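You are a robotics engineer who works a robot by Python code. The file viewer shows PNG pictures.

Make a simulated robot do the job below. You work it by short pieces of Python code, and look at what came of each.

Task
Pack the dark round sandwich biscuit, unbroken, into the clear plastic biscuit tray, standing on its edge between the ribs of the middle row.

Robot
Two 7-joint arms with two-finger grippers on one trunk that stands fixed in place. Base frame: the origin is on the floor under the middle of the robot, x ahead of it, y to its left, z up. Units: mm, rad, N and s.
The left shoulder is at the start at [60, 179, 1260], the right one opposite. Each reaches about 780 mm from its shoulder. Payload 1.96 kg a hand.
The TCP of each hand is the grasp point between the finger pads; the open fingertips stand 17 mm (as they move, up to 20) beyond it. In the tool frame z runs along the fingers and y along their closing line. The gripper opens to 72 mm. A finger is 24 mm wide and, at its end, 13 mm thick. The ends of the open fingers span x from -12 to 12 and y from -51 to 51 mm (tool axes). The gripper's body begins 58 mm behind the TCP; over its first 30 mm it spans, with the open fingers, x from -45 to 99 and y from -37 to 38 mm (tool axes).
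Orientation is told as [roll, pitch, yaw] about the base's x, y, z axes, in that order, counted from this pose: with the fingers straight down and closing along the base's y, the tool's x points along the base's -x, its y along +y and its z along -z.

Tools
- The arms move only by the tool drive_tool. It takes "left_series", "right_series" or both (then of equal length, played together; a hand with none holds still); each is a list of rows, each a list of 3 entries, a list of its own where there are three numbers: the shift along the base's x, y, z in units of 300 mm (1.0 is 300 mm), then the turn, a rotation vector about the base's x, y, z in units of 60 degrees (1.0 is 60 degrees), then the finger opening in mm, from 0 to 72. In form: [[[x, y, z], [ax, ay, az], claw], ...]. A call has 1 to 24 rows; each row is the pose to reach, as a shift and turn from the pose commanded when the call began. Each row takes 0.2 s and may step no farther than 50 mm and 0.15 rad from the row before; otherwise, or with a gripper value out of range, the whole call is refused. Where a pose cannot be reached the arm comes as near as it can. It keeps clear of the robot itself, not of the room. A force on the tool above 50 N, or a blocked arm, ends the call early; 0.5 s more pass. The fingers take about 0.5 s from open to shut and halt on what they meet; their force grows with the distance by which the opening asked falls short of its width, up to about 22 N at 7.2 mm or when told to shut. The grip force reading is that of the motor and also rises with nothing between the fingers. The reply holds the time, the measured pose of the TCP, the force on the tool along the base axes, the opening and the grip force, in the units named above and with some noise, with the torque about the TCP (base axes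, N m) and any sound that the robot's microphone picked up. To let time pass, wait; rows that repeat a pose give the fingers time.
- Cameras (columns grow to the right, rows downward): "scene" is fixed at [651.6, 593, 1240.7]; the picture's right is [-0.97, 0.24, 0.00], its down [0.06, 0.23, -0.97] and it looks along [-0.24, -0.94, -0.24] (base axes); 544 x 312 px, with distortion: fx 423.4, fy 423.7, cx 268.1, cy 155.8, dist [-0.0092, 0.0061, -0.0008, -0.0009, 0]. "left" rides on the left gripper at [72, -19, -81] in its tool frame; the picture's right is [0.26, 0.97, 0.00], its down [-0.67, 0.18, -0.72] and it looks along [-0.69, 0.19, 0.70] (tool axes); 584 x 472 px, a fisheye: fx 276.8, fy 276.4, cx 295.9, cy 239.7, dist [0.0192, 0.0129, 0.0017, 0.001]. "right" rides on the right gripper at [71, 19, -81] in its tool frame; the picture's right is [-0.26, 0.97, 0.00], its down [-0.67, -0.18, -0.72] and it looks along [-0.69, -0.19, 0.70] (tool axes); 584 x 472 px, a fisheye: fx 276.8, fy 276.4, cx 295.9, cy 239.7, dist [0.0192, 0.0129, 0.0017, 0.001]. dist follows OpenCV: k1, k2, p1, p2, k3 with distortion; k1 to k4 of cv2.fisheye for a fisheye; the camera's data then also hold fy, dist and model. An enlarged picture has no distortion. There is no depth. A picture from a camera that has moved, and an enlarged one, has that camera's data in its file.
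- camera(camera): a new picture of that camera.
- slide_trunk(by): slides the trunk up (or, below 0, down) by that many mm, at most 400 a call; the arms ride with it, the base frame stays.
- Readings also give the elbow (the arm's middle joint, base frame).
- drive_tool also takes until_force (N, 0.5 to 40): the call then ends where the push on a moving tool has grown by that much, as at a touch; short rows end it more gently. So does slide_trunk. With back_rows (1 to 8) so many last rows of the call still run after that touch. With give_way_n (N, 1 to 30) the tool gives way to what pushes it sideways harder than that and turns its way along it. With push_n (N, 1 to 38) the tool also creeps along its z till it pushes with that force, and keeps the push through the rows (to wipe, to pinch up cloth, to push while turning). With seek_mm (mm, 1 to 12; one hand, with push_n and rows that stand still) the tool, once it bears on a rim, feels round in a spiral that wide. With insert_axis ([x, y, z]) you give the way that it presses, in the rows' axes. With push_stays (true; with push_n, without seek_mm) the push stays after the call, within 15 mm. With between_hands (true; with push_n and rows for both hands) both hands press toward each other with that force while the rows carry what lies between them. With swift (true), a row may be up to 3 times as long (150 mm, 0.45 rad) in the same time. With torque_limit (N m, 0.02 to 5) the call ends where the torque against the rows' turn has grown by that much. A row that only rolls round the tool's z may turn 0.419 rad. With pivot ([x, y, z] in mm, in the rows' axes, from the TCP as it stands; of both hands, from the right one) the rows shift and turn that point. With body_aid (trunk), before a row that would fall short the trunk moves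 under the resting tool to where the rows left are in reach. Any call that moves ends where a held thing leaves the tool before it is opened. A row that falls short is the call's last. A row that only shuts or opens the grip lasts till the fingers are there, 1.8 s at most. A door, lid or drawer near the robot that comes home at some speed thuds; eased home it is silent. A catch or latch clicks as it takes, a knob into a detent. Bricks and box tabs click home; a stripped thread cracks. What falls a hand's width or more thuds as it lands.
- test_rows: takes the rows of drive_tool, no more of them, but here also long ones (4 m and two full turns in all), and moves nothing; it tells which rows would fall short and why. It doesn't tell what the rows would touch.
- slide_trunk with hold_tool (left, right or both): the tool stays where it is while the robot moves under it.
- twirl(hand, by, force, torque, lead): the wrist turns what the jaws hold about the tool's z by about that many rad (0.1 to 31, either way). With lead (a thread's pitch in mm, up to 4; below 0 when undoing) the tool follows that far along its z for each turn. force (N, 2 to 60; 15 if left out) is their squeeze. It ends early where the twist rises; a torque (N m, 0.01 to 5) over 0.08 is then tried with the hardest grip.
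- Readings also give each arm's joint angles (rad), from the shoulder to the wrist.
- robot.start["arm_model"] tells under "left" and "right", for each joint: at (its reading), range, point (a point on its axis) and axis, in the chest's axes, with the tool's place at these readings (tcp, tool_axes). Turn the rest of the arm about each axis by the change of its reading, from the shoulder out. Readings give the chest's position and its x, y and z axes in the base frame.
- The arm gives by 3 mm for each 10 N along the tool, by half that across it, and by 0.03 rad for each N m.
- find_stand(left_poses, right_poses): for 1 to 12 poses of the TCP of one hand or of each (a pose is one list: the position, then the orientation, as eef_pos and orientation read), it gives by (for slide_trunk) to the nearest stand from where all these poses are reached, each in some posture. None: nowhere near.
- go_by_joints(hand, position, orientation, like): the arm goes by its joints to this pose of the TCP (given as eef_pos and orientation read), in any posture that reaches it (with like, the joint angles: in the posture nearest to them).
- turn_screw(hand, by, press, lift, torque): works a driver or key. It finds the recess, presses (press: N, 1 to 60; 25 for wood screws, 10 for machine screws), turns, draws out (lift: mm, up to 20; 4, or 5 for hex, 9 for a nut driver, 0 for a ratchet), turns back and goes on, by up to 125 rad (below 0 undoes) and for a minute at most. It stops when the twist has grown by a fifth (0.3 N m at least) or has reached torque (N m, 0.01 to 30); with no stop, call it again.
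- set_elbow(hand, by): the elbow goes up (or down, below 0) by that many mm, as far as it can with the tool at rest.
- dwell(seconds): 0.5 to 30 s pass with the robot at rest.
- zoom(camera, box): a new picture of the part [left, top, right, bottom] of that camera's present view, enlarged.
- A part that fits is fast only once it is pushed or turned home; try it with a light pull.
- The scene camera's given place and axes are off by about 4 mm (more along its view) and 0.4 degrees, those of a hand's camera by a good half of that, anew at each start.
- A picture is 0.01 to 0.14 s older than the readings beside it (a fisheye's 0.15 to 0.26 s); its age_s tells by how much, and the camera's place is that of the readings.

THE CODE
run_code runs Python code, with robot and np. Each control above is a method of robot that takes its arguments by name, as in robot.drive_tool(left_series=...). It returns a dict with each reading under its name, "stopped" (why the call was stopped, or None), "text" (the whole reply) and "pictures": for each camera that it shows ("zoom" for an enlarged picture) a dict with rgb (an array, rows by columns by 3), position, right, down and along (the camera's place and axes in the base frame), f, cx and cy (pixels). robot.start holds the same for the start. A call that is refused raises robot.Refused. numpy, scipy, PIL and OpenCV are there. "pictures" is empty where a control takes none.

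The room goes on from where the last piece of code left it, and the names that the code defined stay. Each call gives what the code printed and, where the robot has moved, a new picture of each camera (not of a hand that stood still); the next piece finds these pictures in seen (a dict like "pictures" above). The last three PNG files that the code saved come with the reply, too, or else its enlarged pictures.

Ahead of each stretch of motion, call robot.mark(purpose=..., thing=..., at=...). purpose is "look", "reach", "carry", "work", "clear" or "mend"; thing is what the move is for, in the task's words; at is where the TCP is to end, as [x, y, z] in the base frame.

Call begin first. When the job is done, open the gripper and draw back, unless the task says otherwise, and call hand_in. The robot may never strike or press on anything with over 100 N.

Request:
begin()

```text
The code runs in /workdir/runs/start0.
clock: 0.0
left_eef_pos: [388.9, 101.7, 1141.9]
left_orientation: [0.0, 0.001, 0.0]
left_wrist_force: [-0.5, -0.7, 0.0]
left_moment: [0.01, -0.05, 0.0]
left_grip_width: 72.2
left_finger_force: 0.1
left_joint angles: [-0.192, 0.183, 0.038, 2.138, -0.009, 0.82, 0.236]
left_elbow: [141.0, 160.8, 1519.0]
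right_eef_pos: [468.4, -340.9, 1133.8]
right_orientation: [-0.001, 0.001, 0.0]
right_wrist_force: [-0.1, -0.1, -0.3]
right_moment: [-0.01, 0.01, 0.0]
right_grip_width: 72.1
right_finger_force: 0.0
right_joint angles: [0.318, 0.517, -0.075, 1.681, 0.045, 0.944, -0.41]
right_elbow: [211.7, -231.7, 1476.1]
trunk travel left (down, up): [-805.0, 185.0]
chest position: [2.9, -0.8, 1259.1]
chest axes: [[1.0, 0.0, -0.0017], [0.0, 1.0, 0.0006], [0.0017, -0.0006, 1.0]]
at 0 s; pictures: scene, right, left
```

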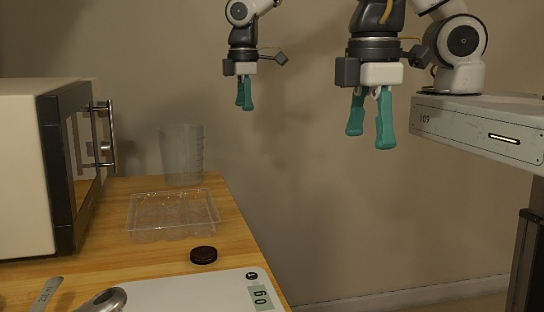

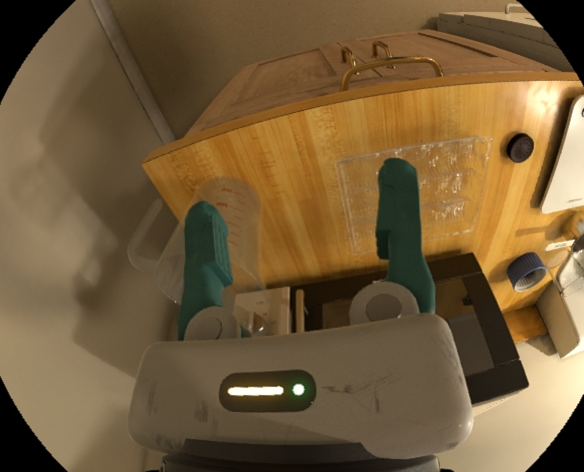

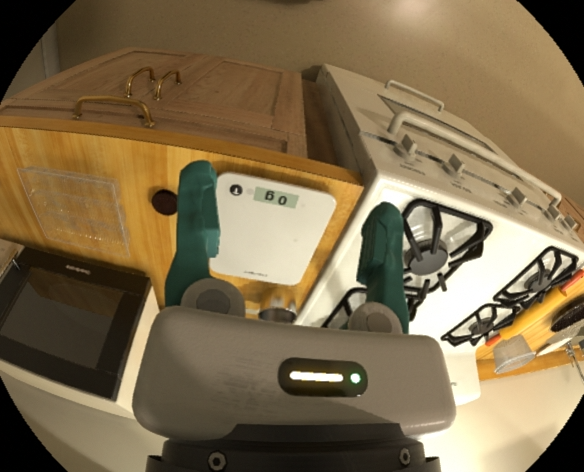

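```python
print(robot.start.keys())
for k,v in robot.start['pictures'].items():
    print(k,{a:(b if a!='rgb' else b.shape) for a,b in v.items()})
print(robot.start['arm_model'])
z=robot.zoom(camera='scene',box=[115,170,235,275])
print(z['text'])
print({a:(b if a!='rgb' else b.shape) for a,b in z['pictures']['zoom'].items()})
z2=robot.zoom(camera='right',box=[325,110,555,280])
z3=robot.zoom(camera='left',box=[0,140,200,280])
```

```text
dict_keys(['stopped', 'text', 'clock', 'left_eef_pos', 'left_orientation', 'left_wrist_force', 'left_moment', 'left_grip_width', 'left_finger_force', 'left_joint angles', 'left_elbow', 'right_eef_pos', 'right_orientation', 'right_wrist_force', 'right_moment', 'right_grip_width', 'right_finger_force', 'right_joint angles', 'right_elbow', 'trunk travel left (down, up)', 'chest position', 'chest axes', 'pictures', 'arm_model'])
scene {'position': array([ 651.6,  593. , 1240.7]), 'right': array([-0.9702,  0.2424,  0.    ]), 'down': array([ 0.0573,  0.2294, -0.9716]), 'along': array([-0.2355, -0.9427, -0.2365]), 'f': 423.4, 'cx': 268.1, 'cy': 155.8, 'fy': 423.7, 'dist': array([-0.0092,  0.0061, -0.0008, -0.0009,  0.    ]), 'model': 'radial', 'age_s': 0.098, 'rgb': (312, 544, 3)}
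right {'position': array([ 396.5, -321.6, 1212.7]), 'right': array([ 2.617e-01,  9.652e-01, -5.000e-04]), 'down': array([ 0.674 , -0.1824,  0.716 ]), 'along': array([ 0.6909, -0.1877, -0.6982]), 'f': 276.8, 'cx': 295.9, 'cy': 239.7, 'fy': 276.4, 'dist': array([0.0192, 0.0129, 0.0017, 0.001 ]), 'model': 'fisheye', 'age_s': 0.235, 'rgb': (472, 584, 3)}
left {'position': array([ 317.5,   82.2, 1223.7]), 'right': array([-2.624e-01,  9.649e-01, -5.000e-04]), 'down': array([0.6743, 0.1837, 0.7153]), 'along': array([ 0.6903,  0.1872, -0.6988]), 'f': 276.8, 'cx': 295.9, 'cy': 239.7, 'fy': 276.4, 'dist': array([0.0192, 0.0129, 0.0017, 0.001 ]), 'model': 'fisheye', 'age_s': 0.171, 'rgb': (472, 584, 3)}
{'left': {'at': [-0.19234, 0.18291, 0.03805, 2.13803, -0.00873, 0.81996, 0.2351], 'range': [[-2.25147, 2.25147], [-0.31416, 2.70526], [-2.56563, 2.56563], [0.03491, 2.56563], [-2.86234, 2.86234], [-2.00713, 0.95993], [-3.00197, 3.00197]], 'point': [[58.0, 179.3, -99.6], [57.8, 179.4, 0.4], [72.1, 176.6, 80.0], [138.6, 162.4, 259.7], [232.9, 140.0, 216.9], [384.6, 103.4, 72.0], [384.8, 103.3, 2.0]], 'axis': [[-0.0017, 0.0006, 1.0], [0.1912, 0.9815, -0.0003], [-0.1768, 0.0341, -0.9837], [0.2279, 0.9737, -0.0072], [-0.7126, 0.1718, 0.6802], [0.2336, 0.9723, -0.0008], [-0.0025, 0.0014, 1.0]], 'slides': [False, False, False, False, False, False, False], 'tcp': [385.1, 103.1, -116.0], 'tool_axes': [[-1.0, 0.0006, -0.0025], [0.0006, 1.0, -0.0014], [0.0025, -0.0014, -1.0]]}, 'right': {'at': [0.318, 0.51732, -0.07575, 1.68058, 0.0459, 0.94475, -0.41068], 'range': [[-2.25147, 2.25147], [-0.31416, 2.70526], [-2.56563, 2.56563], [0.03491, 2.56563], [-2.86234, 2.86234], [-2.00713, 0.95993], [-3.00197, 3.00197]], 'point': [[58.0, -177.8, -99.4], [57.8, -177.7, 0.6], [95.7, -190.2, 71.1], [211.8,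 -231.2, 218.5], [305.5, -270.2, 188.0], [464.0, -339.3, 63.8], [464.2, -339.3, -6.2]], 'axis': [[0.0017, -0.0006, -1.0], [0.3126, 0.9499, -0.0001], [0.4682, -0.154, 0.8701], [0.3742, 0.9266, -0.0373], [0.7444, -0.3242, -0.5838], [0.3992, 0.9169, -0.0001], [0.0024, -0.0012, -1.0]], 'slides': [False, False, False, False, False, False, False], 'tcp': [464.5, -339.5, -124.2], 'tool_axes': [[-1.0, 0.0, -0.0024], [0.0, 1.0, -0.0012], [0.0024, -0.0012, -1.0]]}}
2.98 times; it has an f, cx and cy of its own
{'position': array([ 651.6,  593. , 1240.7]), 'right': array([-0.9702,  0.2424,  0.    ]), 'down': array([ 0.0573,  0.2294, -0.9716]), 'along': array([-0.2355, -0.9427, -0.2365]), 'f': 1262.4, 'cx': 549.7, 'cy': -42.4, 'age_s': 0.098, 'rgb': (314, 544, 3)}
at 0 s; pictures: 002_zoom.png, 003_zoom.png, 004_zoom.png
```

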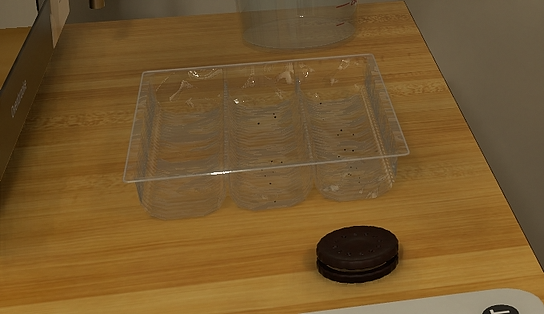

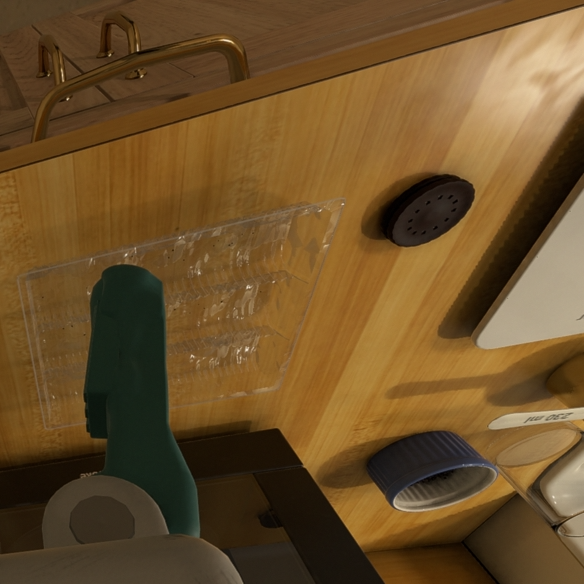

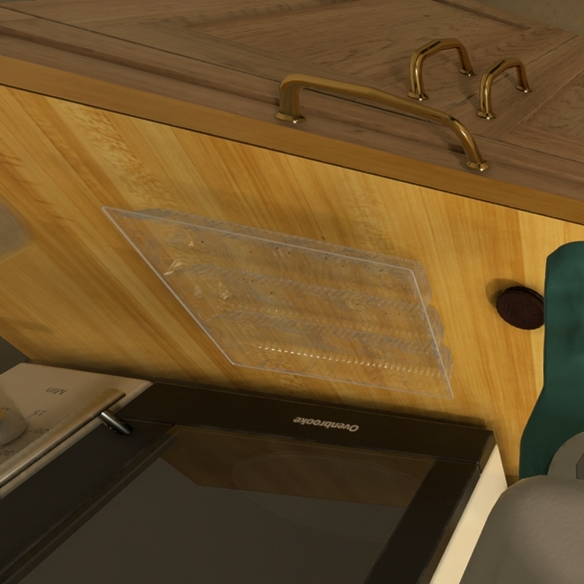

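```python
import cv2
from PIL import Image
def ray(p,u,v):
    f=p['f'];fy=p.get('fy',f)
    if 'model' in p and p.get('dist') is not None:
        K=np.array([[f,0,p['cx']],[0,fy,p['cy']],[0,0,1.]])
        pt=np.array([[[u,v]]],float)
        if p['model']=='fisheye': x,y=cv2.fisheye.undistortPoints(pt,K,np.array(p['dist']))[0,0]
        else: x,y=cv2.undistortPoints(pt,K,np.array(p['dist']))[0,0]
    else:
        x=(u-p['cx'])/f;y=(v-p['cy'])/fy
    d=np.array(p['right'])*x+np.array(p['down'])*y+np.array(p['along'])
    return np.array(p['position'],float),d/np.linalg.norm(d)
def proj(p,P):
    P=np.atleast_2d(np.array(P,float))-p['position']
    c=np.stack([P@p['right'],P@p['down'],P@p['along']],1)
    f=p['f'];fy=p.get('fy',f)
    if 'model' in p and p.get('dist') is not None:
        K=np.array([[f,0,p['cx']],[0,fy,p['cy']],[0,0,1.]])
        if p['model']=='fisheye': return cv2.fisheye.projectPoints(c[:,None],np.zeros(3),np.zeros(3),K,np.array(p['dist']))[0][:,0]
        return cv2.projectPoints(c,np.zeros(3),np.zeros(3),K,np.array(p['dist']))[0][:,0]
    return np.stack([c[:,0]/c[:,2]*f+p['cx'],c[:,1]/c[:,2]*fy+p['cy']],1)
def tri(*obs):
    A=np.zeros((3,3));b=np.zeros(3);rs=[]
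    for p,u,v in obs:
        o,d=ray(p,u,v);M=np.eye(3)-np.outer(d,d);A+=M;b+=M@o;rs.append((o,M))
    X=np.linalg.solve(A,b)
    return X.round(1),[round(float(np.linalg.norm(M@(X-o))),1) for o,M in rs]
def onz(p,u,v,z):
    o,d=ray(p,u,v);return (o+d*(z-o[2])/d[2]).round(1)
S=z['pictures']['zoom'];R=z2['pictures']['zoom'];L=z3['pictures']['zoom']
print({a:(b if a!='rgb' else b.shape) for a,b in R.items()})
print('near +y',tri((S,409,153),(R,345,199),(L,413,270)))
print('far +y',tri((S,123,181),(R,276,390),(L,453,398)))
print('near -y',tri((S,372,54),(R,18,277),(L,103,207)))
print('far -y',tri((S,142,71),(R,45,430),(L,234,364)))
print('bisc top',tri((S,357,244),(R,433,213),(L,521,308)))
S2=robot.zoom(camera='scene',box=[160,215,250,275])['pictures']['zoom']
S3=robot.zoom(camera='scene',box=[122,183,226,247])['pictures']['zoom']
R2=robot.zoom(camera='right',box=[405,130,505,245])['pictures']['zoom']
```

```text
{'position': array([ 396.5, -321.6, 1212.7]), 'right': array([ 2.617e-01,  9.652e-01, -5.000e-04]), 'down': array([ 0.674 , -0.1824,  0.716 ]), 'along': array([ 0.6909, -0.1877, -0.6982]), 'f': 442.6, 'cx': -47.3, 'cy': 405.0, 'age_s': 0.235, 'rgb': (584, 584, 3)}
near +y (array([ 559.5, -120.2,  940.2]), [4.9, 2.5, 4.3])
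far +y (array([ 724.7, -121.4,  939.3]), [4.8, 2.2, 3.5])
near -y (array([ 560. , -318.3,  940.4]), [5.2, 2.6, 4.4])
far -y (array([ 725.6, -319.5,  939.5]), [5.8, 2.5, 4.1])
bisc top (array([596.7, -48. , 920. ]), [5.5, 2.0, 4.0])
at 0 s; pictures: 005_zoom.png, 006_zoom.png, 007_zoom.png
```

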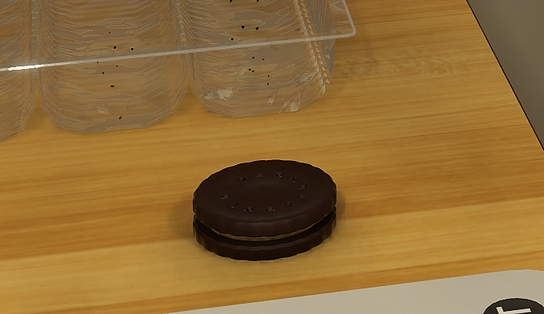

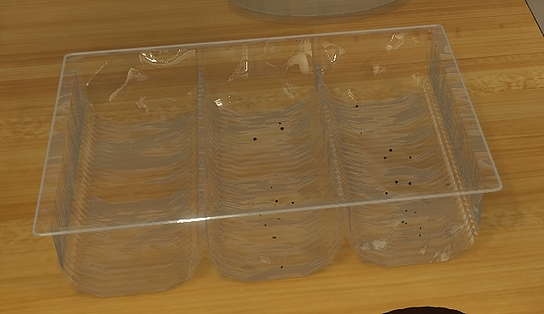

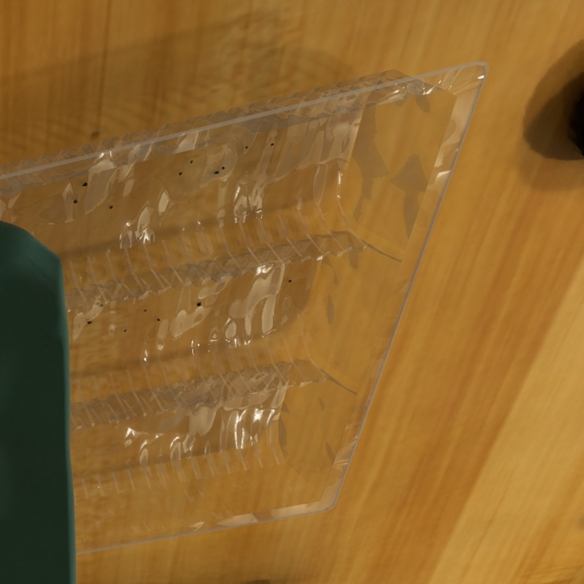

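```python
G1=robot.zoom(camera='scene',box=[300,40,460,160])['pictures']['zoom']
G2=robot.zoom(camera='scene',box=[325,85,425,155])['pictures']['zoom']
G3=robot.zoom(camera='scene',box=[200,45,300,115])['pictures']['zoom']
for nm,ob in dict(a=((S,409,153),(R,345,199),(L,413,270)),b=((S,123,181),(R,276,390),(L,453,398)),c=((S,372,54),(R,18,277),(L,103,207)),d=((S,142,71),(R,45,430),(L,234,364)),bis=((S,357,244),(R,433,213),(L,521,308))).items():
    print(nm,'SR',tri(ob[0],ob[1]),'SL',tri(ob[0],ob[2]),'RL',tri(ob[1],ob[2]))
for pit in [0,-0.3,-0.5,-0.7]:
    print(pit,robot.find_stand(right_poses=[[642,-220,945,0,pit,0]])['text'])
    print(pit,robot.find_stand(left_poses=[[597,-48,925,0,pit,-0.5]])['text'])
```

```text
a SR (array([ 558.5, -124.5,  942.5]), [2.3, 2.3]) SL (array([ 559.2, -116.4,  943.3]), [4.0, 4.0]) RL (array([ 561.1, -118.6,  934.8]), [0.4, 0.4])
b SR (array([ 724.3, -123.8,  940.8]), [3.0, 3.0]) SL (array([ 724.2, -119.3,  941.3]), [3.9, 3.9]) RL (array([ 726.9, -120.3,  934.9]), [0.1, 0.1])
c SR (array([ 559. , -320.1,  943.3]), [3.0, 3.0]) SL (array([ 560.1, -313.3,  943.2]), [4.3, 4.3]) RL (array([ 561.9, -319.2,  934.1]), [0.8, 0.8])
d SR (array([ 725. , -321. ,  941.8]), [3.8, 3.8]) SL (array([ 725.4, -316.7,  941.6]), [4.7, 4.7]) RL (array([ 728.4, -320.2,  934. ]), [0.0, 0.0])
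bis SR (array([596.9, -50.8, 921.9]), [3.3, 3.3]) SL (array([597.3, -47.2, 921.2]), [4.7, 4.7]) RL (array([596.5, -46.1, 916.2]), [0.4, 0.4])
0 by: None
0 by: None
-0.3 by: -100.0
-0.3 by: -100.0
-0.5 by: -100.0
-0.5 by: -100.0
-0.7 by: -100.0
-0.7 by: -100.0
at 0 s; pictures: scene, 008_zoom.png, 009_zoom.png, 010_zoom.png
```

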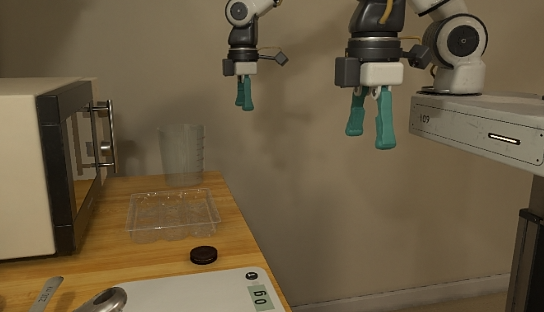

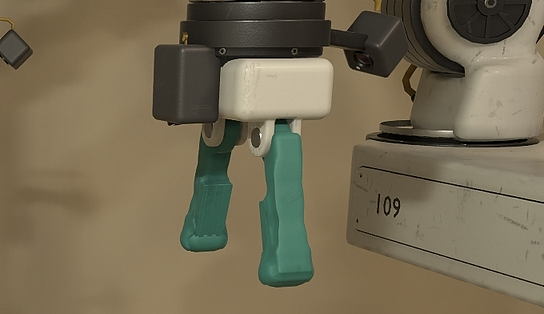

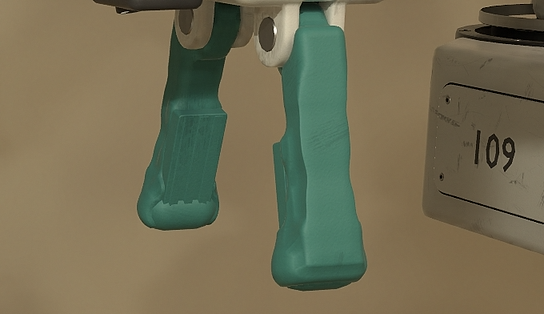

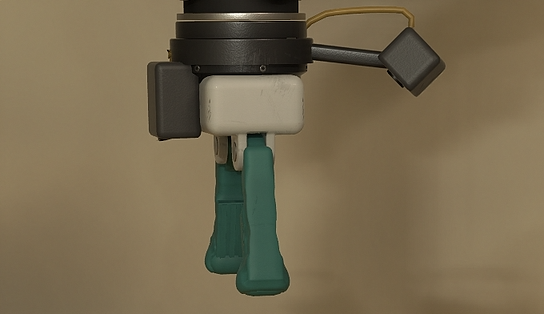

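```python
FL=robot.zoom(camera='left',box=[150,130,430,350])['pictures']['zoom']
FR=robot.zoom(camera='right',box=[160,130,440,350])['pictures']['zoom']
R3=robot.zoom(camera='right',box=[415,165,485,225])['pictures']['zoom']
```

```text
at 0 s; pictures: 020_zoom.png, 021_zoom.png, 022_zoom.png
```

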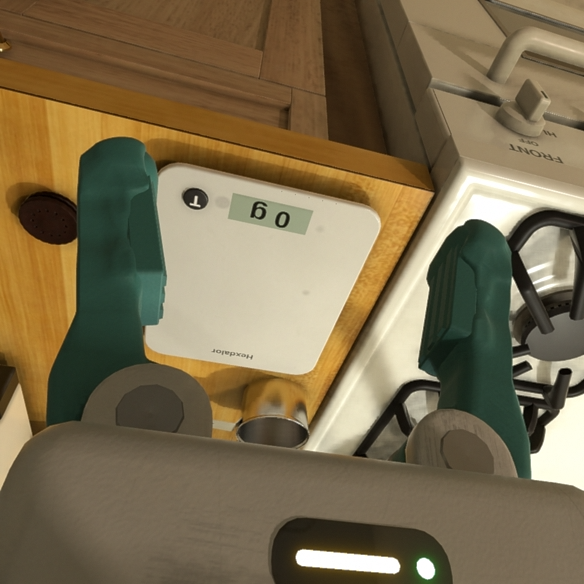

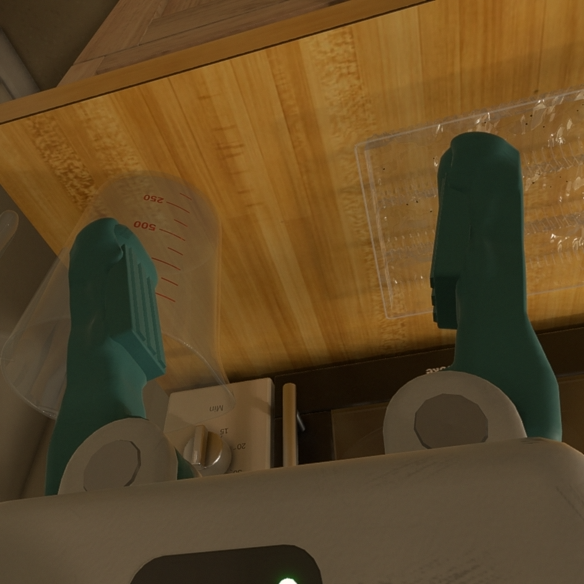

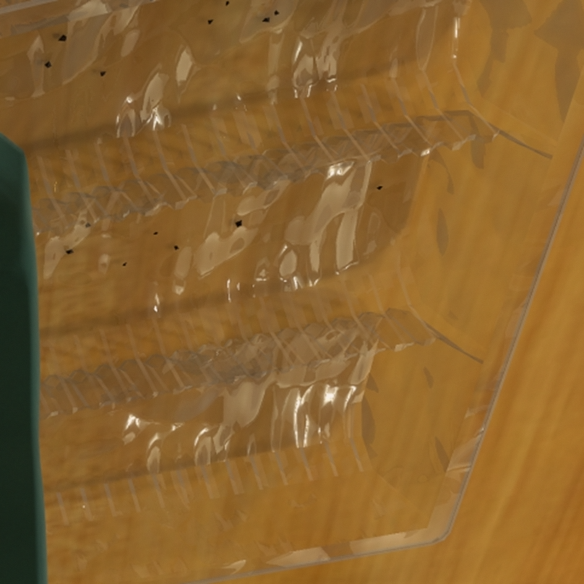

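```python
from scipy.spatial.transform import Rotation as Rot
R0=np.diag([-1.,1,-1])
def o2R(o): return Rot.from_euler('xyz',o).as_matrix()@R0
def R2o(Rm): return Rot.from_matrix(Rm@R0.T).as_euler('xyz')
st=robot.start
def intool(p,pos,ori):
    Rm=o2R(ori);q=dict(p);q['position']=Rm.T@(p['position']-np.array(pos))
    for k in['right','down','along']: q[k]=Rm.T@p[k]
    return q
tFL=intool(FL,st['left_eef_pos'],st['left_orientation']);tFR=intool(FR,st['right_eef_pos'],st['right_orientation'])
tG2=intool(G2,st['left_eef_pos'],st['left_orientation']);tG3=intool(G3,st['right_eef_pos'],st['right_orientation'])
print(tFL['position'],tFR['position'])
print('pivot -y',tri((tFL,149,408),(tFR,112,463)),'pivot +y',tri((tFL,466,451),(tFR,451,420)))
def onpl(p,u,v,ax,val):
    o,d=ray(p,u,v);return (o+d*(val-o[ax])/d[ax]).round(1)
print('scene pivots',onpl(tG2,266,34,0,-13),onpl(tG2,186,21,0,-13))
print('scene pad corners (-y finger), x=-7',onpl(tG2,179,114,0,-7.5),onpl(tG2,163,205,0,-7.5),'x=+7',onpl(tG2,226,114,0,7.5),onpl(tG2,212,203,0,7.5))
print('FR pad -y near edge x=7.5', onpl(tFR,124,247,0,7.5),onpl(tFR,133,330,0,7.5),'far edge',onpl(tFR,153,285,0,-7.5),onpl(tFR,165,372,0,-7.5))
print('FL pad +y near edge', onpl(tFL,459,256,0,7.5),onpl(tFL,444,340,0,7.5),'far',onpl(tFL,428,285,0,-7.5),onpl(tFL,419,367,0,-7.5))
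print('tri pad corner +y',tri((tFL,444,340),(tFR,433,274)),' -y',tri((tFL,163,268),(tFR,133,330)))
print('G3 near finger outline on y=45')
for uv in [(236,280),(241,293),(262,296),(284,292),(290,280),(280,250),(276,220),(242,250),(243,220),(244,150),(273,150),(201,133),(303,131)]: print(uv,onpl(tG3,*uv,1,44))
print('G2 near finger outline on y=45')
for uv in [(271,265),(278,282),(300,290),(340,289),(362,280),(367,262)]: print(uv,onpl(tG2,*uv,1,43))
# biscuit
for zt in [916,920]:
  print(zt,[onz(S2,*uv,zt) for uv in [(193,198),(337,191),(264,160),(266,225)]])
o,d=ray(S2,266,225);P=onz(S2,266,225,920)
for v in [236,240,247,260]:
    o,d=ray(S2,268,v);t=(P[1]-o[1])/d[1];print(v,(o+t*d).round(1))
B1=robot.zoom(camera='scene',box=[178,238,228,270])['pictures']['zoom']
B2=robot.zoom(camera='right',box=[495,123,545,173])['pictures']['zoom']
B3=robot.zoom(camera='left',box=[140,177,190,227])['pictures']['zoom']
```

```text
[ 71.48176429 -19.5        -81.72855911] [ 71.97886404  19.2211623  -78.84732114]
pivot -y (array([  8.4, -24.5, -45.1]), [0.6, 0.6]) pivot +y (array([  4.4,  25.7, -42.9]), [0.4, 0.4])
scene pivots [-13.   21.1 -51.9] [-13.  -28.3 -51.4]
scene pad corners (-y finger), x=-7 [ -7.5 -41.6 -21.9] [ -7.5 -49.9   7.8] x=+7 [  7.5 -40.1 -21.6] [  7.5 -46.3   7.3]
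FR pad -y near edge x=7.5 [  7.5 -36.4  10.3] [  7.5 -28.  -16.7] far edge [ -7.5 -36.6  12.3] [ -7.5 -28.2 -16.2]
FL pad +y near edge [ 7.5 33.6  3.1] [  7.5  24.4 -23. ] far [-7.5 33.9  8.4] [ -7.5  26.9 -18.3]
tri pad corner +y (array([  2.7,  29. , -15.3]), [2.4, 2.4])  -y (array([  6.9, -28.1, -16.9]), [0.5, 0.5])
G3 near finger outline on y=45
(236, 280) [-18.3  44.    6.8]
(241, 293) [-16.   44.   13.1]
(262, 296) [-5.8 44.  14.9]
(284, 292) [ 5.  44.  13.3]
(290, 280) [ 8.  44.   7.6]
(280, 250) [ 3.2 44.  -6.9]
(276, 220) [  1.4  44.  -21.1]
(242, 250) [-15.2  44.   -7.4]
(243, 220) [-14.5  44.  -21.5]
(244, 150) [-13.6  44.  -54.1]
(273, 150) [  0.3  44.  -53.9]
(201, 133) [-33.8  44.  -62.3]
(303, 131) [ 14.8  44.  -62.5]
G2 near finger outline on y=45
(271, 265) [-19.3  43.    7.2]
(278, 282) [-16.9  43.   11.9]
(300, 290) [-10.2  43.   14.5]
(340, 289) [ 1.7 43.  14.9]
(362, 280) [ 8.1 43.  12.8]
(367, 262) [ 9.3 43.   7.8]
916 [array([621.2, -67.7, 916. ]), array([575.9, -61.4, 916. ]), array([596.4, -89.8, 916. ]), array([600.3, -43.6, 916. ])]
920 [array([621.6, -59.5, 920. ]), array([576.8, -53.3, 920. ]), array([597.1, -81.4, 920. ]), array([601. , -35.7, 920. ])]
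236 [600.5 -35.7 916.2]
240 [600.5 -35.7 914.9]
247 [600.6 -35.7 912.5]
260 [600.8 -35.7 908.1]
at 0 s; pictures: 023_zoom.png, 024_zoom.png, 025_zoom.png
```

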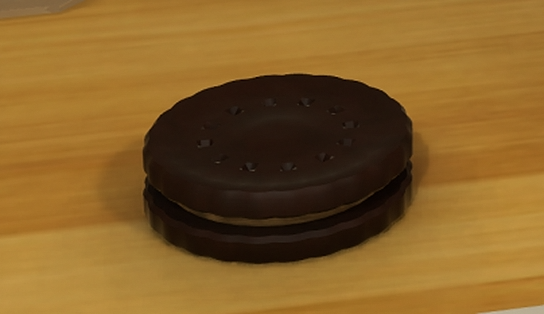

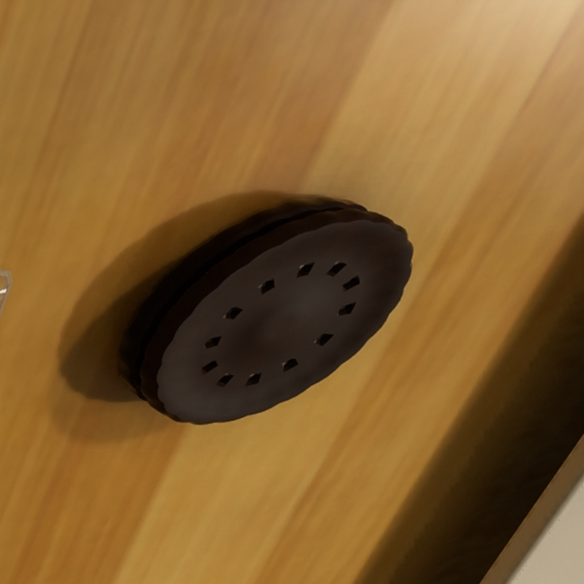

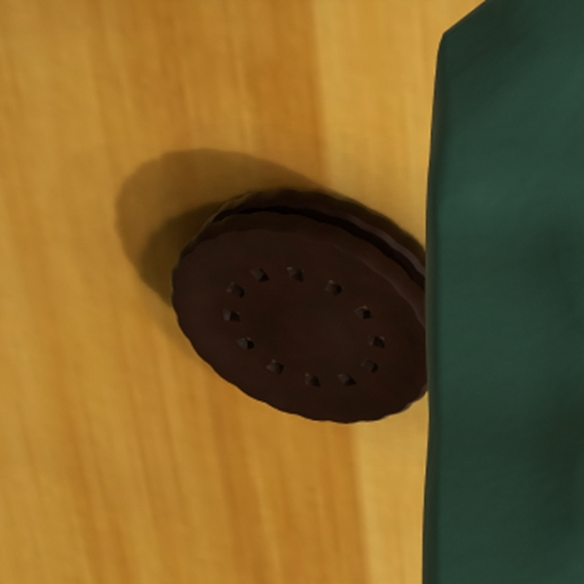

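```python
for zz in [915,925]:
  print(zz,[onz(R3,*uv,zz).tolist() for uv in [(456,70),(421,72),(388,76),(356,82),(327,88),(297,92),(267,100),(240,106),(213,112),(187,120)]])
print('divider tops')
print(tri((R3,490,130),(S3,342,188)),tri((R3,430,330),(S3,202,203)))
print('end crease top',onz(R3,551,156,933),onz(R3,484,362,933))
print('crumbs',tri((R3,380,187),(S3,282,267)),tri((R3,238,224),(S3,277,201)),tri((R3,69,252),(S3,255,139)))
AM=st['arm_model']
chest0=np.array(st['chest position']);CA=np.array(st['chest axes']).T
def fk(hand,q,chest=None,full=False):
    m=AM[hand];ch=chest0 if chest is None else np.array(chest)
    Rm=np.eye(3);t=np.zeros(3);pts=[]
    for i in range(7):
        a=np.array(m['axis'][i]);p=np.array(m['point'][i])
        pts.append(ch+CA@(Rm@p+t))
        Ri=Rot.from_rotvec(a/np.linalg.norm(a)*(q[i]-m['at'][i])).as_matrix()
        t=Rm@(p-Ri@p)+t;Rm=Rm@Ri
    P=ch+CA@(Rm@np.array(m['tcp'])+t);RR=CA@Rm@np.array(m['tool_axes']).T
    return (P,RR,np.array(pts)) if full else (P,RR)
from scipy.optimize import least_squares
def ik(hand,P,Rm,q0,chest=None):
    rg=np.array(AM[hand]['range'])
    def f(q):
        p,r=fk(hand,q,chest)
        return np.r_[p-P,200*Rot.from_matrix(r@Rm.T).as_rotvec(),0.5*(q-q0)]
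    s=least_squares(f,np.clip(q0,rg[:,0]+.031,rg[:,1]-.031),bounds=(rg[:,0]+.03,rg[:,1]-.03))
    return s.x,np.linalg.norm(s.fun[:6])
ql=np.array(st['left_joint angles']);qr=np.array(st['right_joint angles'])
print(fk('left',ql)[0],fk('right',qr)[0])
for dz in [0,-40,-80,-120]:
    ch=chest0+[0,0,dz]
    for pit in [-0.15,-0.2,-0.25,-0.3,-0.4]:
        out=[]
        for yaw in [-0.4,-0.8,-1.2,-1.57]:
            q,e=ik('left',np.array([592,-45,925]),o2R([0,pit,yaw]),ql,ch);out.append(round(e,1))
        q,e=ik('right',np.array([635,-200,955]),o2R([0,pit,0]),qr,ch)
        print(dz,pit,out,'right',round(e,1),q.round(2))
T1=robot.zoom(camera='left',box=[60,170,135,260])['pictures']['zoom']
T2=robot.zoom(camera='scene',box=[145,190,215,245])['pictures']['zoom']
```

```text
915 [[607.6, -133.8, 915.0], [606.3, -140.4, 915.0], [605.5, -146.6, 915.0], [605.2, -152.5, 915.0], [605.1, -157.8, 915.0], [604.5, -163.5, 915.0], [604.8, -169.0, 915.0], [604.8, -174.1, 915.0], [604.8, -179.2, 915.0], [605.3, -184.1, 915.0]]
925 [[600.5, -140.1, 925.0], [599.2, -146.5, 925.0], [598.5, -152.4, 925.0], [598.2, -158.2, 925.0], [598.1, -163.3, 925.0], [597.5, -168.8, 925.0], [597.8, -174.2, 925.0], [597.8, -179.1, 925.0], [597.8, -184.0, 925.0], [598.3, -188.7, 925.0]]
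divider tops
(array([ 612.7, -139.5,  939.5]), [6.2, 6.2]) (array([ 663.2, -137.9,  938.4]), [6.8, 6.8])
end crease top [ 619.6 -122.7  933. ] [ 671.6 -122.1  933. ]
crumbs (array([ 638.8, -140.5,  911.8]), [2.9, 2.9]) (array([ 636.2, -173.7,  922.5]), [6.2, 6.2]) (array([ 637.2, -210.5,  930.1]), [13.4, 13.4])
[ 387.83466484  102.53529154 1142.48441771] [ 467.28635849 -340.06062323 1133.92172447]
0 -0.15 [np.float64(0.0), np.float64(0.0), np.float64(0.0), np.float64(7.9)] right 0.0 [ 0.01  1.32 -0.06  0.86  0.08  0.81 -0.07]
0 -0.2 [np.float64(0.0), np.float64(0.0), np.float64(0.0), np.float64(5.4)] right 0.0 [ 0.01  1.28 -0.06  0.95  0.09  0.71 -0.08]
0 -0.25 [np.float64(0.0), np.float64(0.0), np.float64(0.0), np.float64(3.2)] right 0.0 [ 0.01  1.25 -0.06  1.03  0.1   0.62 -0.1 ]
0 -0.3 [np.float64(0.0), np.float64(0.0), np.float64(0.0), np.float64(1.3)] right 0.0 [ 0.01  1.22 -0.06  1.1   0.12  0.53 -0.11]
0 -0.4 [np.float64(0.0), np.float64(0.0), np.float64(0.0), np.float64(0.0)] right 0.0 [ 0.01  1.17 -0.05  1.22  0.15  0.36 -0.15]
-40 -0.15 [np.float64(0.0), np.float64(0.0), np.float64(0.1), np.float64(8.3)] right 0.0 [ 0.01  1.21 -0.05  0.93  0.07  0.85 -0.07]
-40 -0.2 [np.float64(0.0), np.float64(0.0), np.float64(0.0), np.float64(5.7)] right 0.0 [ 0.01  1.17 -0.06  1.02  0.08  0.75 -0.08]
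-40 -0.25 [np.float64(0.0), np.float64(0.0), np.float64(0.0), np.float64(3.3)] right 0.0 [ 0.01  1.14 -0.06  1.09  0.09  0.66 -0.09]
-40 -0.3 [np.float64(0.0), np.float64(0.0), np.float64(0.0), np.float64(1.2)] right 0.0 [ 0.01  1.11 -0.06  1.16  0.11  0.58 -0.11]
-40 -0.4 [np.float64(0.0), np.float64(0.0), np.float64(0.0), np.float64(0.0)] right 0.0 [ 0.01  1.06 -0.05  1.28  0.14  0.4  -0.14]
-80 -0.15 [np.float64(0.0), np.float64(0.0), np.float64(2.9), np.float64(11.4)] right 0.0 [ 0.01  1.12 -0.05  0.97  0.07  0.9  -0.07]
-80 -0.2 [np.float64(0.0), np.float64(0.0), np.float64(0.0), np.float64(8.6)] right 0.0 [ 0.01  1.08 -0.05  1.06  0.07  0.81 -0.08]
-80 -0.25 [np.float64(0.0), np.float64(0.0), np.float64(0.0), np.float64(6.0)] right 0.0 [ 0.01  1.04 -0.05  1.13  0.08  0.72 -0.09]
-80 -0.3 [np.float64(0.0), np.float64(0.0), np.float64(0.0), np.float64(3.7)] right 0.0 [ 0.01  1.01 -0.06  1.2   0.09  0.63 -0.1 ]
-80 -0.4 [np.float64(0.0), np.float64(0.0), np.float64(0.0), np.float64(0.0)] right 0.0 [ 0.01  0.96 -0.05  1.32  0.12  0.47 -0.13]
-120 -0.15 [np.float64(0.0), np.float64(1.7), np.float64(8.0), np.float64(16.5)] right 3.7 [ 0.04  1.02  0.01  1.03  0.    0.93 -0.04]
-120 -0.2 [np.float64(0.0), np.float64(0.0), np.float64(2.2), np.float64(13.5)] right 0.0 [ 0.01  1.   -0.05  1.07  0.07  0.88 -0.07]
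-120 -0.25 [np.float64(0.0), np.float64(0.0), np.float64(0.0), np.float64(10.8)] right 0.0 [ 0.01  0.96 -0.05  1.14  0.07  0.79 -0.08]
-120 -0.3 [np.float64(0.0), np.float64(0.0), np.float64(0.0), np.float64(8.3)] right 0.0 [ 0.01  0.93 -0.05  1.21  0.08  0.7  -0.09]
-120 -0.4 [np.float64(0.0), np.float64(0.0), np.float64(0.0), np.float64(3.8)] right 0.0 [ 0.01  0.87 -0.05  1.33  0.11  0.54 -0.11]
at 0 s; pictures: 026_zoom.png, 027_zoom.png
```

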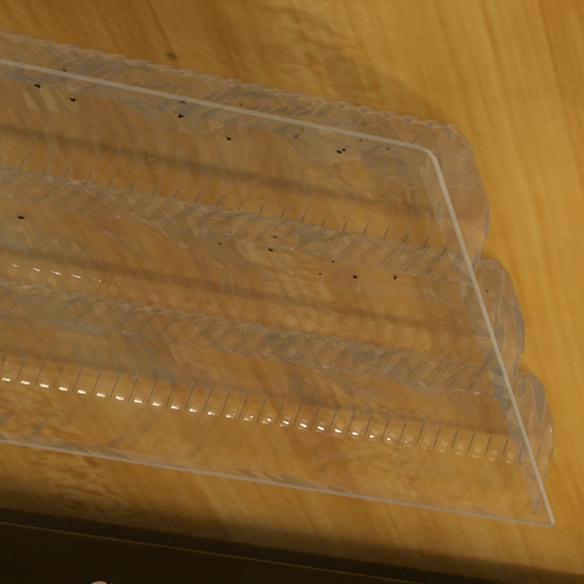

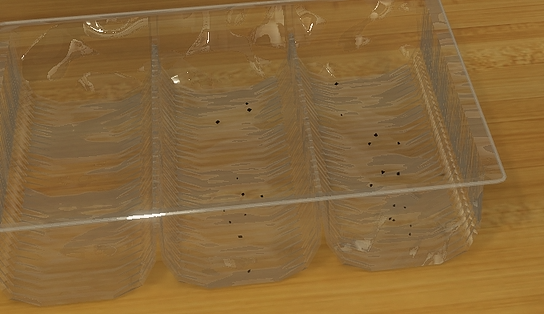

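```python
from scipy.spatial.transform import Slerp
cmd={'left':[np.array(st['left_eef_pos']),o2R([0,0,0]),72.],'right':[np.array(st['right_eef_pos']),o2R([0,0,0]),72.]}
def row(hand,P,Rm,g):
    P0,R0_,_=cmd[hand]
    return [((np.array(P)-P0)/300).tolist(),(Rot.from_matrix(Rm@R0_.T).as_rotvec()/(np.pi/3)).tolist(),float(g)]
def ease(s): return s*s*(3-2*s)
def bez(pts,s):
    pts=[np.array(p,float) for p in pts]
    while len(pts)>1: pts=[a+(b-a)*s for a,b in zip(pts[:-1],pts[1:])]
    return pts[0]
def path(hand,P,Rm,g,n,via=(),rs=(0,1),frm=None,gs=(0,1)):
    P0,Ra,g0=frm or cmd[hand]
    sl=Slerp([0,1],Rot.from_matrix([Ra,Rm]));out=[]
    for i in range(1,n+1):
        t=i/n;s=ease(t);r=ease(np.clip((t-rs[0])/(rs[1]-rs[0]),0,1));gg=np.clip((t-gs[0])/(gs[1]-gs[0]),0,1)
        out.append((bez([P0,*via,P],s),sl(r).as_matrix(),g if gg>0 else g0))
    return out
def rows(hand,pp): return [row(hand,*p) for p in pp]
last=None
def show(r):
    for k in r:
        if k not in('pictures','text','chest axes','arm_model'): print(k,r[k])
def go(left=None,right=None,**kw):
    global last
    a={}
    if left: a['left_series']=rows('left',left)
    if right: a['right_series']=rows('right',right)
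    r=robot.drive_tool(**a,**kw);last=r
    for h,pp in(('left',left),('right',right)):
        if pp:
            if r['stopped']: cmd[h]=[np.array(r[h+'_eef_pos']),o2R(r[h+'_orientation']),pp[-1][2]]
            else: cmd[h]=[np.array(pp[-1][0],float),pp[-1][1],pp[-1][2]]
    print(r['text']);return r
sc=st['pictures']['scene']
print('scale corners',onz(sc,262,267,925),onz(sc,120,283,925), onz(R,475,340,922))
for psi in [-0.6,-0.9,-1.2]:
  for H in [[490,-130,1065],[540,-130,1060]]:
    Rp=o2R([0,-0.1,psi]);Rh=o2R([0,-0.1-np.pi/2,psi])
    way=[([590,-42,990],Rp,60),([596,-46,926],Rp,60),([590,-46,960],Rp,60),(H,Rh,60)]
    q=ql.copy();f=cmd['left'];log=[]
    for w in way:
        for p in path('left',*w,10,frm=f): q,e=ik('left',p[0],p[1],q)
        f=[np.array(w[0]),w[1],w[2]];log.append((q.round(2).tolist(),round(e,1)))
    Rr=o2R([0,-0.25,psi+np.pi/2])
    q2,e2=ik('right',np.array(H)+[0,-10,70],Rr,qr)
    print(psi,H,log[1],log[3],'R',q2.round(2),round(e2,1))
    print('  ',robot.test_rows(left_series=rows('left',way))['text'])
    print('  ',robot.test_rows(right_series=rows('right',[(np.array(H)+[0,-10,70],Rr,30),(np.array(H)+[0,-10,25],Rr,30)]))['text'])
```

```text
scale corners [519.   24.3 925. ] [724.1  20.7 925. ] [722.2  32.1 922. ]
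-0.6 [490, -130, 1065] ([-0.38, 1.51, 0.02, 0.6, 0.0, 0.93, -0.22], np.float64(2.5)) ([-0.33, 1.15, 0.3, 1.87, -0.16, -1.49, -0.25], np.float64(0.0)) R [ 0.27  0.44  0.32  1.85  0.11  0.73 -1.04] 0.0
   every row is in reach
   every row is in reach
-0.6 [540, -130, 1060] ([-0.38, 1.51, 0.02, 0.6, 0.0, 0.93, -0.22], np.float64(2.5)) ([-0.25, 1.22, 0.34, 1.68, -0.26, -1.35, -0.25], np.float64(0.0)) R [ 0.23  0.6   0.3   1.6   0.05  0.81 -0.99] 0.0
   every row is in reach
   every row is in reach
-0.9 [490, -130, 1065] ([-0.36, 1.5, 0.05, 0.6, 0.0, 0.93, -0.53], np.float64(4.3)) ([0.48, 1.67, 0.99, 1.83, -1.06, -0.82, -0.67], np.float64(0.0)) R [ 0.18  0.4   0.23  1.9   0.1   0.66 -0.71] 0.0
   every row is in reach
   every row is in reach
-0.9 [540, -130, 1060] ([-0.36, 1.5, 0.05, 0.6, 0.0, 0.93, -0.53], np.float64(4.3)) ([0.52, 1.89, 1.17, 1.62, -1.29, -0.56, -0.6], np.float64(0.0)) R [ 0.15  0.56  0.21  1.66  0.06  0.73 -0.68] 0.0
   left hand would fall short: row 4 (row 4: the arm would meet the robot's body; short by 9.0 mm and 0.087 rad; another posture of the arm reaches the last pose; with body_aid the robot looks for a place from which the rows are in reach)
   every row is in reach
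-1.2 [490, -130, 1065] ([-0.35, 1.5, 0.07, 0.62, 0.0, 0.93, -0.85], np.float64(7.5)) ([0.76, 2.31, 1.44, 1.69, -0.26, 0.25, -2.05], np.float64(0.0)) R [ 0.06  0.37  0.13  1.93  0.05  0.61 -0.35] 0.0
   left hand would fall short: row 1, 2, 4 (row 1: joint 6 at its end (1 is at the shoulder); short by 9.0 mm and 0.035 rad; another posture of the arm reaches the last pose; with body_aid the robot looks for a place from which the rows are in reach)
   every row is in reach
-1.2 [540, -130, 1060] ([-0.35, 1.5, 0.07, 0.62, 0.0, 0.93, -0.85], np.float64(7.5)) ([0.59, 2.23, 1.54, 1.44, -0.07, 0.37, -2.15], np.float64(0.0)) R [ 0.04  0.53  0.11  1.69  0.04  0.68 -0.35] 0.0
   left hand would fall short: row 1, 2, 4 (row 1: joint 6 at its end (1 is at the shoulder); short by 9.0 mm and 0.035 rad; another posture of the arm reaches the last pose; with body_aid the robot looks for a place from which the rows are in reach)
   every row is in reach
at 0 s; pictures: scene
```

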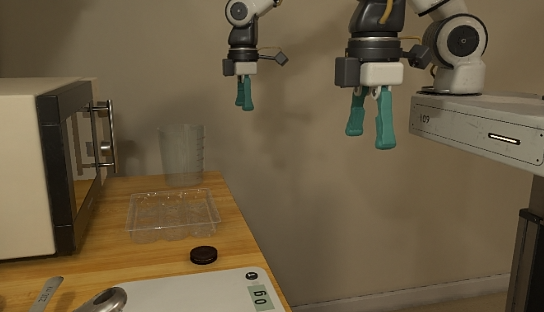

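```python
psi=-0.6;tilt=0.18
Rp=o2R([0,-tilt,psi])
pre=np.array([590,-42,972.])
pp=path('left',pre,Rp,62,12,via=[[560,-22,1080]])
print(robot.test_rows(left_series=rows('left',pp+[([594,-44.5,924],Rp,62)]))['text'])
robot.mark(purpose='reach',thing='dark round sandwich biscuit',at=[594,-44.5,926])
r=go(left=pp)
print(r['pictures'].keys())
```

```text
every row is in reach
clock: 3.0
left_eef_pos: [590.5, -42.5, 971.2]
left_orientation: [0.003, -0.178, -0.604]
left_wrist_force: [-0.2, 0.8, -0.9]
left_moment: [-0.04, 0.0, 0.0]
left_grip_width: 62.1
left_finger_force: 0.0
left_joint angles: [-0.298, 1.239, 0.168, 0.974, -0.166, 0.761, -0.154]
left_elbow: [314.1, 95.8, 1314.4]
right_eef_pos: [468.3, -341.1, 1133.6]
right_orientation: [0.001, 0.001, 0.0]
right_wrist_force: [0.6, 0.1, -0.6]
right_moment: [-0.02, 0.03, -0.03]
right_grip_width: 72.1
right_finger_force: 0.0
right_joint angles: [0.318, 0.515, -0.075, 1.684, 0.045, 0.944, -0.412]
right_elbow: [212.9, -232.7, 1475.6]
left joints allow a turn about the tool's z of: [3.142, -3.491]
trunk travel left (down, up): [-805.0, 185.0]
chest position: [3.0, -2.2, 1259.4]
chest axes: [[1.0, 0.0, -0.0025], [0.0, 1.0, 0.001], [0.0025, -0.001, 1.0]]
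dict_keys([])
at 3 s; pictures: scene, left
```

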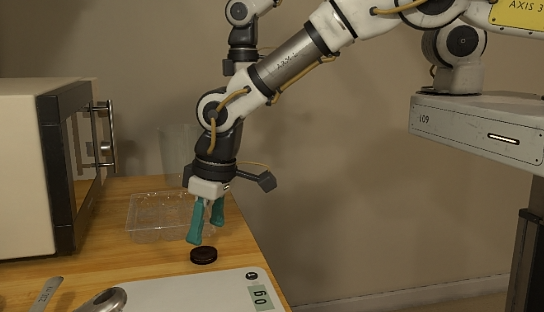

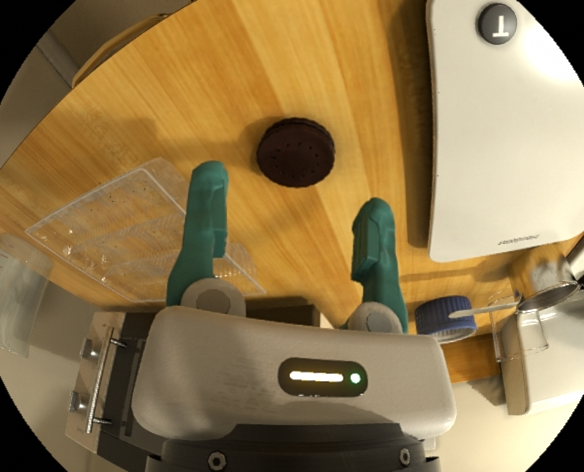

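```python
L1=seen['left'];S1=seen['scene'];r1=r
B4=robot.zoom(camera='left',box=[240,100,350,205])['pictures']['zoom']
T3=robot.zoom(camera='left',box=[20,145,275,315])['pictures']['zoom']
S4=robot.zoom(camera='scene',box=[145,195,265,270])['pictures']['zoom']
```

```text
at 3 s; pictures: 044_zoom.png, 045_zoom.png, 046_zoom.png
```

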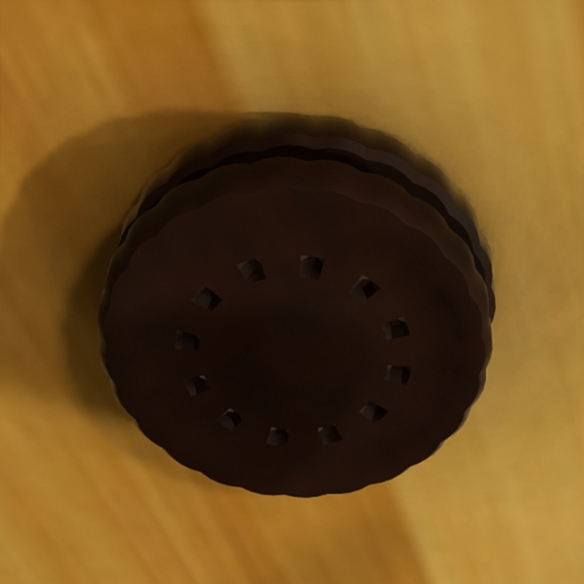

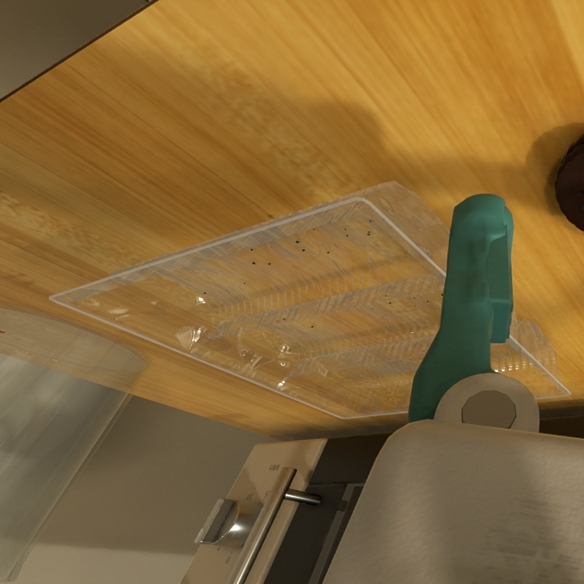

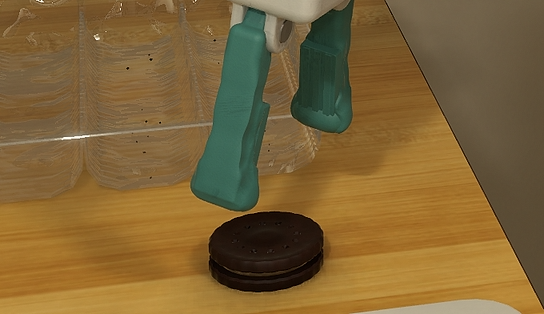

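```python
def ringc(p,uvs,z=916):
    P=np.array([onz(p,*uv,z) for uv in uvs]);c=P.mean(0)
    return tuple(proj(p,c)[0]),np.linalg.norm(P-c,axis=1).mean(),c
d4=ringc(B4,[(251,269),(311,266),(366,287),(397,328),(398,374),(374,411),(329,434),(277,437),(230,419),(196,384),(188,340),(207,298)])
d2=ringc(B2,[(267,287),(306,269),(337,269),(351,283),(347,309),(325,340),(290,365),(253,379),(225,380),(210,367),(213,342),(233,313)])
d3=ringc(B3,[(259,275),(294,273),(333,287),(364,312),(377,342),(370,366),(346,379),(311,380),(274,366),(245,343),(231,315),(236,290)])
d1=ringc(B1,[(235,111),(270,103),(306,103),(336,111),(350,125),(346,143),(324,157),(288,166),(249,167),(219,160),(204,144),(210,126)])
print(d1,d2,d3,d4,sep='\n')
CAM={'scene':0,'left':1,'right':2}
def corr(p,cam,X=None):
    X=cal if X is None else X
    e=X[6*CAM[cam]:6*CAM[cam]+6]
    A=np.stack([p['right'],p['down'],p['along']],1);q=dict(p)
    q['position']=p['position']+A@e[:3];A2=A@Rot.from_rotvec(e[3:]*np.pi/180).as_matrix()
    q['right'],q['down'],q['along']=A2.T
    return q
OBS=[('a',S,'scene',409,153),('a',R,'right',345,199),('a',L,'left',413,270),('a',T3,'left',363,198),
('b',S,'scene',123,181),('b',R,'right',276,390),('b',L,'left',453,398),('b',T3,'left',572,395),
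('c',S,'scene',372,54),('c',R,'right',18,277),('c',L,'left',103,207),('c',T3,'left',49,298),
('d',S,'scene',142,71),('d',R,'right',45,430),('d',L,'left',234,364),('d',T3,'left',343,418),
('bis',B1,'scene',*d1[0]),('bis',B2,'right',*d2[0]),('bis',B3,'left',*d3[0]),('bis',B4,'left',*d4[0])]
PL0=(np.array(st['left_eef_pos']),o2R(st['left_orientation']));PR0=(np.array(st['right_eef_pos']),o2R(st['right_orientation']))
PL1=(np.array(r1['left_eef_pos']),o2R(r1['left_orientation']))
PIV=[(PL0,(1,-1),FL,'left',149,408),(PL0,(1,1),FL,'left',466,451),(PR0,(1,-1),FR,'right',112,463),(PR0,(1,1),FR,'right',451,420),
(PL0,(-1,1),G2,'scene',266,34),(PL0,(-1,-1),G2,'scene',186,21),(PL1,(1,1),S4,'scene',286,30)]
PIV=PIV[:-1]
init=dict(a=[561,-119,935],b=[727,-120,935],c=[562,-319,935],d=[728,-320,935],bis=[596,-46,916])
def bundle():
    global cal,PT,piv
    names=list(init)
    def f(X):
        res=[]
        for c,sp,sa in(('scene',4,.3),('left',1.6,.16),('right',1.6,.16)):
            e=X[6*CAM[c]:6*CAM[c]+6];res+=list(e[:3]/sp)+list(e[3:]/sa)
        pv=X[18:21];P={n:X[21+3*i:24+3*i] for i,n in enumerate(names)}
        for n,p,c,u,v in OBS:
            o,d=ray(corr(p,c,X),u,v);res+=list(np.cross(d,P[n]-o)/(0.3 if n not in 'abcd' else 0.7))
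        for (T,Rm),sg,p,c,u,v in PIV:
            o,d=ray(corr(p,c,X),u,v);res+=list(np.cross(d,T+Rm@(pv*[sg[0],sg[1],1])-o)/(0.5 if c=='scene' else .2))
        for (T,Rm),p,u,v in[(PR0,G3,263,296),(PL0,G2,319,290)]:
            o,d=ray(corr(p,'scene',X),u,v);res+=list(np.cross(d,T+Rm@np.array([0,44,17.])-o)/1.)
        res+=[(P[k][2]-P['a'][2])/.3 for k in 'bcd']
        return np.array(res)
    s=least_squares(f,np.r_[np.zeros(18),10,24,-46,np.concatenate([init[n] for n in names])])
    cal=s.x[:18];piv=s.x[18:21];PT={n:s.x[21+3*i:24+3*i].round(1) for i,n in enumerate(names)}
    sd=np.sqrt(np.diag(np.linalg.inv(s.jac.T@s.jac)))
    print('cost',s.cost,len(s.fun),'\ncal',cal.reshape(3,6).round(2),'\npiv',piv.round(1),PT,sd[21:].round(1))
bundle()
zt=PT['bis'][2]
c4=corr(B4,'left')
print([np.linalg.norm(onz(c4,*uv,zt-1)[:2]-PT['bis'][:2]).round(1) for uv in [(101,350),(491,345),(305,497),(165,452),(440,445)]])
```

```text
((np.float64(278.02673737000987), np.float64(134.31557782600225)), np.float64(12.451496370068364), array([598.48333333, -66.525     , 916.        ]))
((np.float64(279.2205599936992), np.float64(325.9739725527885)), np.float64(12.25182490963917), array([598.725, -45.675, 916.   ]))
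((np.float64(303.37662909651385), np.float64(327.9992639767972)), np.float64(12.21277160088644), array([601.16666667, -46.80833333, 916.        ]))
((np.float64(293.42998381394835), np.float64(356.6980087809632)), np.float64(12.2940572064565), array([602.58333333, -51.25833333, 916.        ]))
cost 20.73750186334124 105 
cal [[ 1.36  1.77 -1.49 -0.12  0.18  0.1 ]
 [ 1.59  0.17 -5.59 -0.04 -0.24 -0.11]
 [-0.96  2.22 -2.56  0.04  0.02  0.04]] 
piv [ 10.8  24.3 -48.8] {'a': array([ 558.2, -120.5,  940.4]), 'b': array([ 723.7, -121.9,  940.3]), 'c': array([ 558. , -320. ,  940.5]), 'd': array([ 723.6, -321.3,  940.5]), 'bis': array([597.1, -47.9, 921.3])} [0.7 0.6 0.8 1.  0.7 0.8 0.7 0.8 0.8 0.9 0.9 0.8 0.7 0.4 0.9]
[np.float64(22.2), np.float64(21.9), np.float64(23.2), np.float64(22.9), np.float64(22.2)]
at 3 s; pictures: none, as the robot has not moved
```

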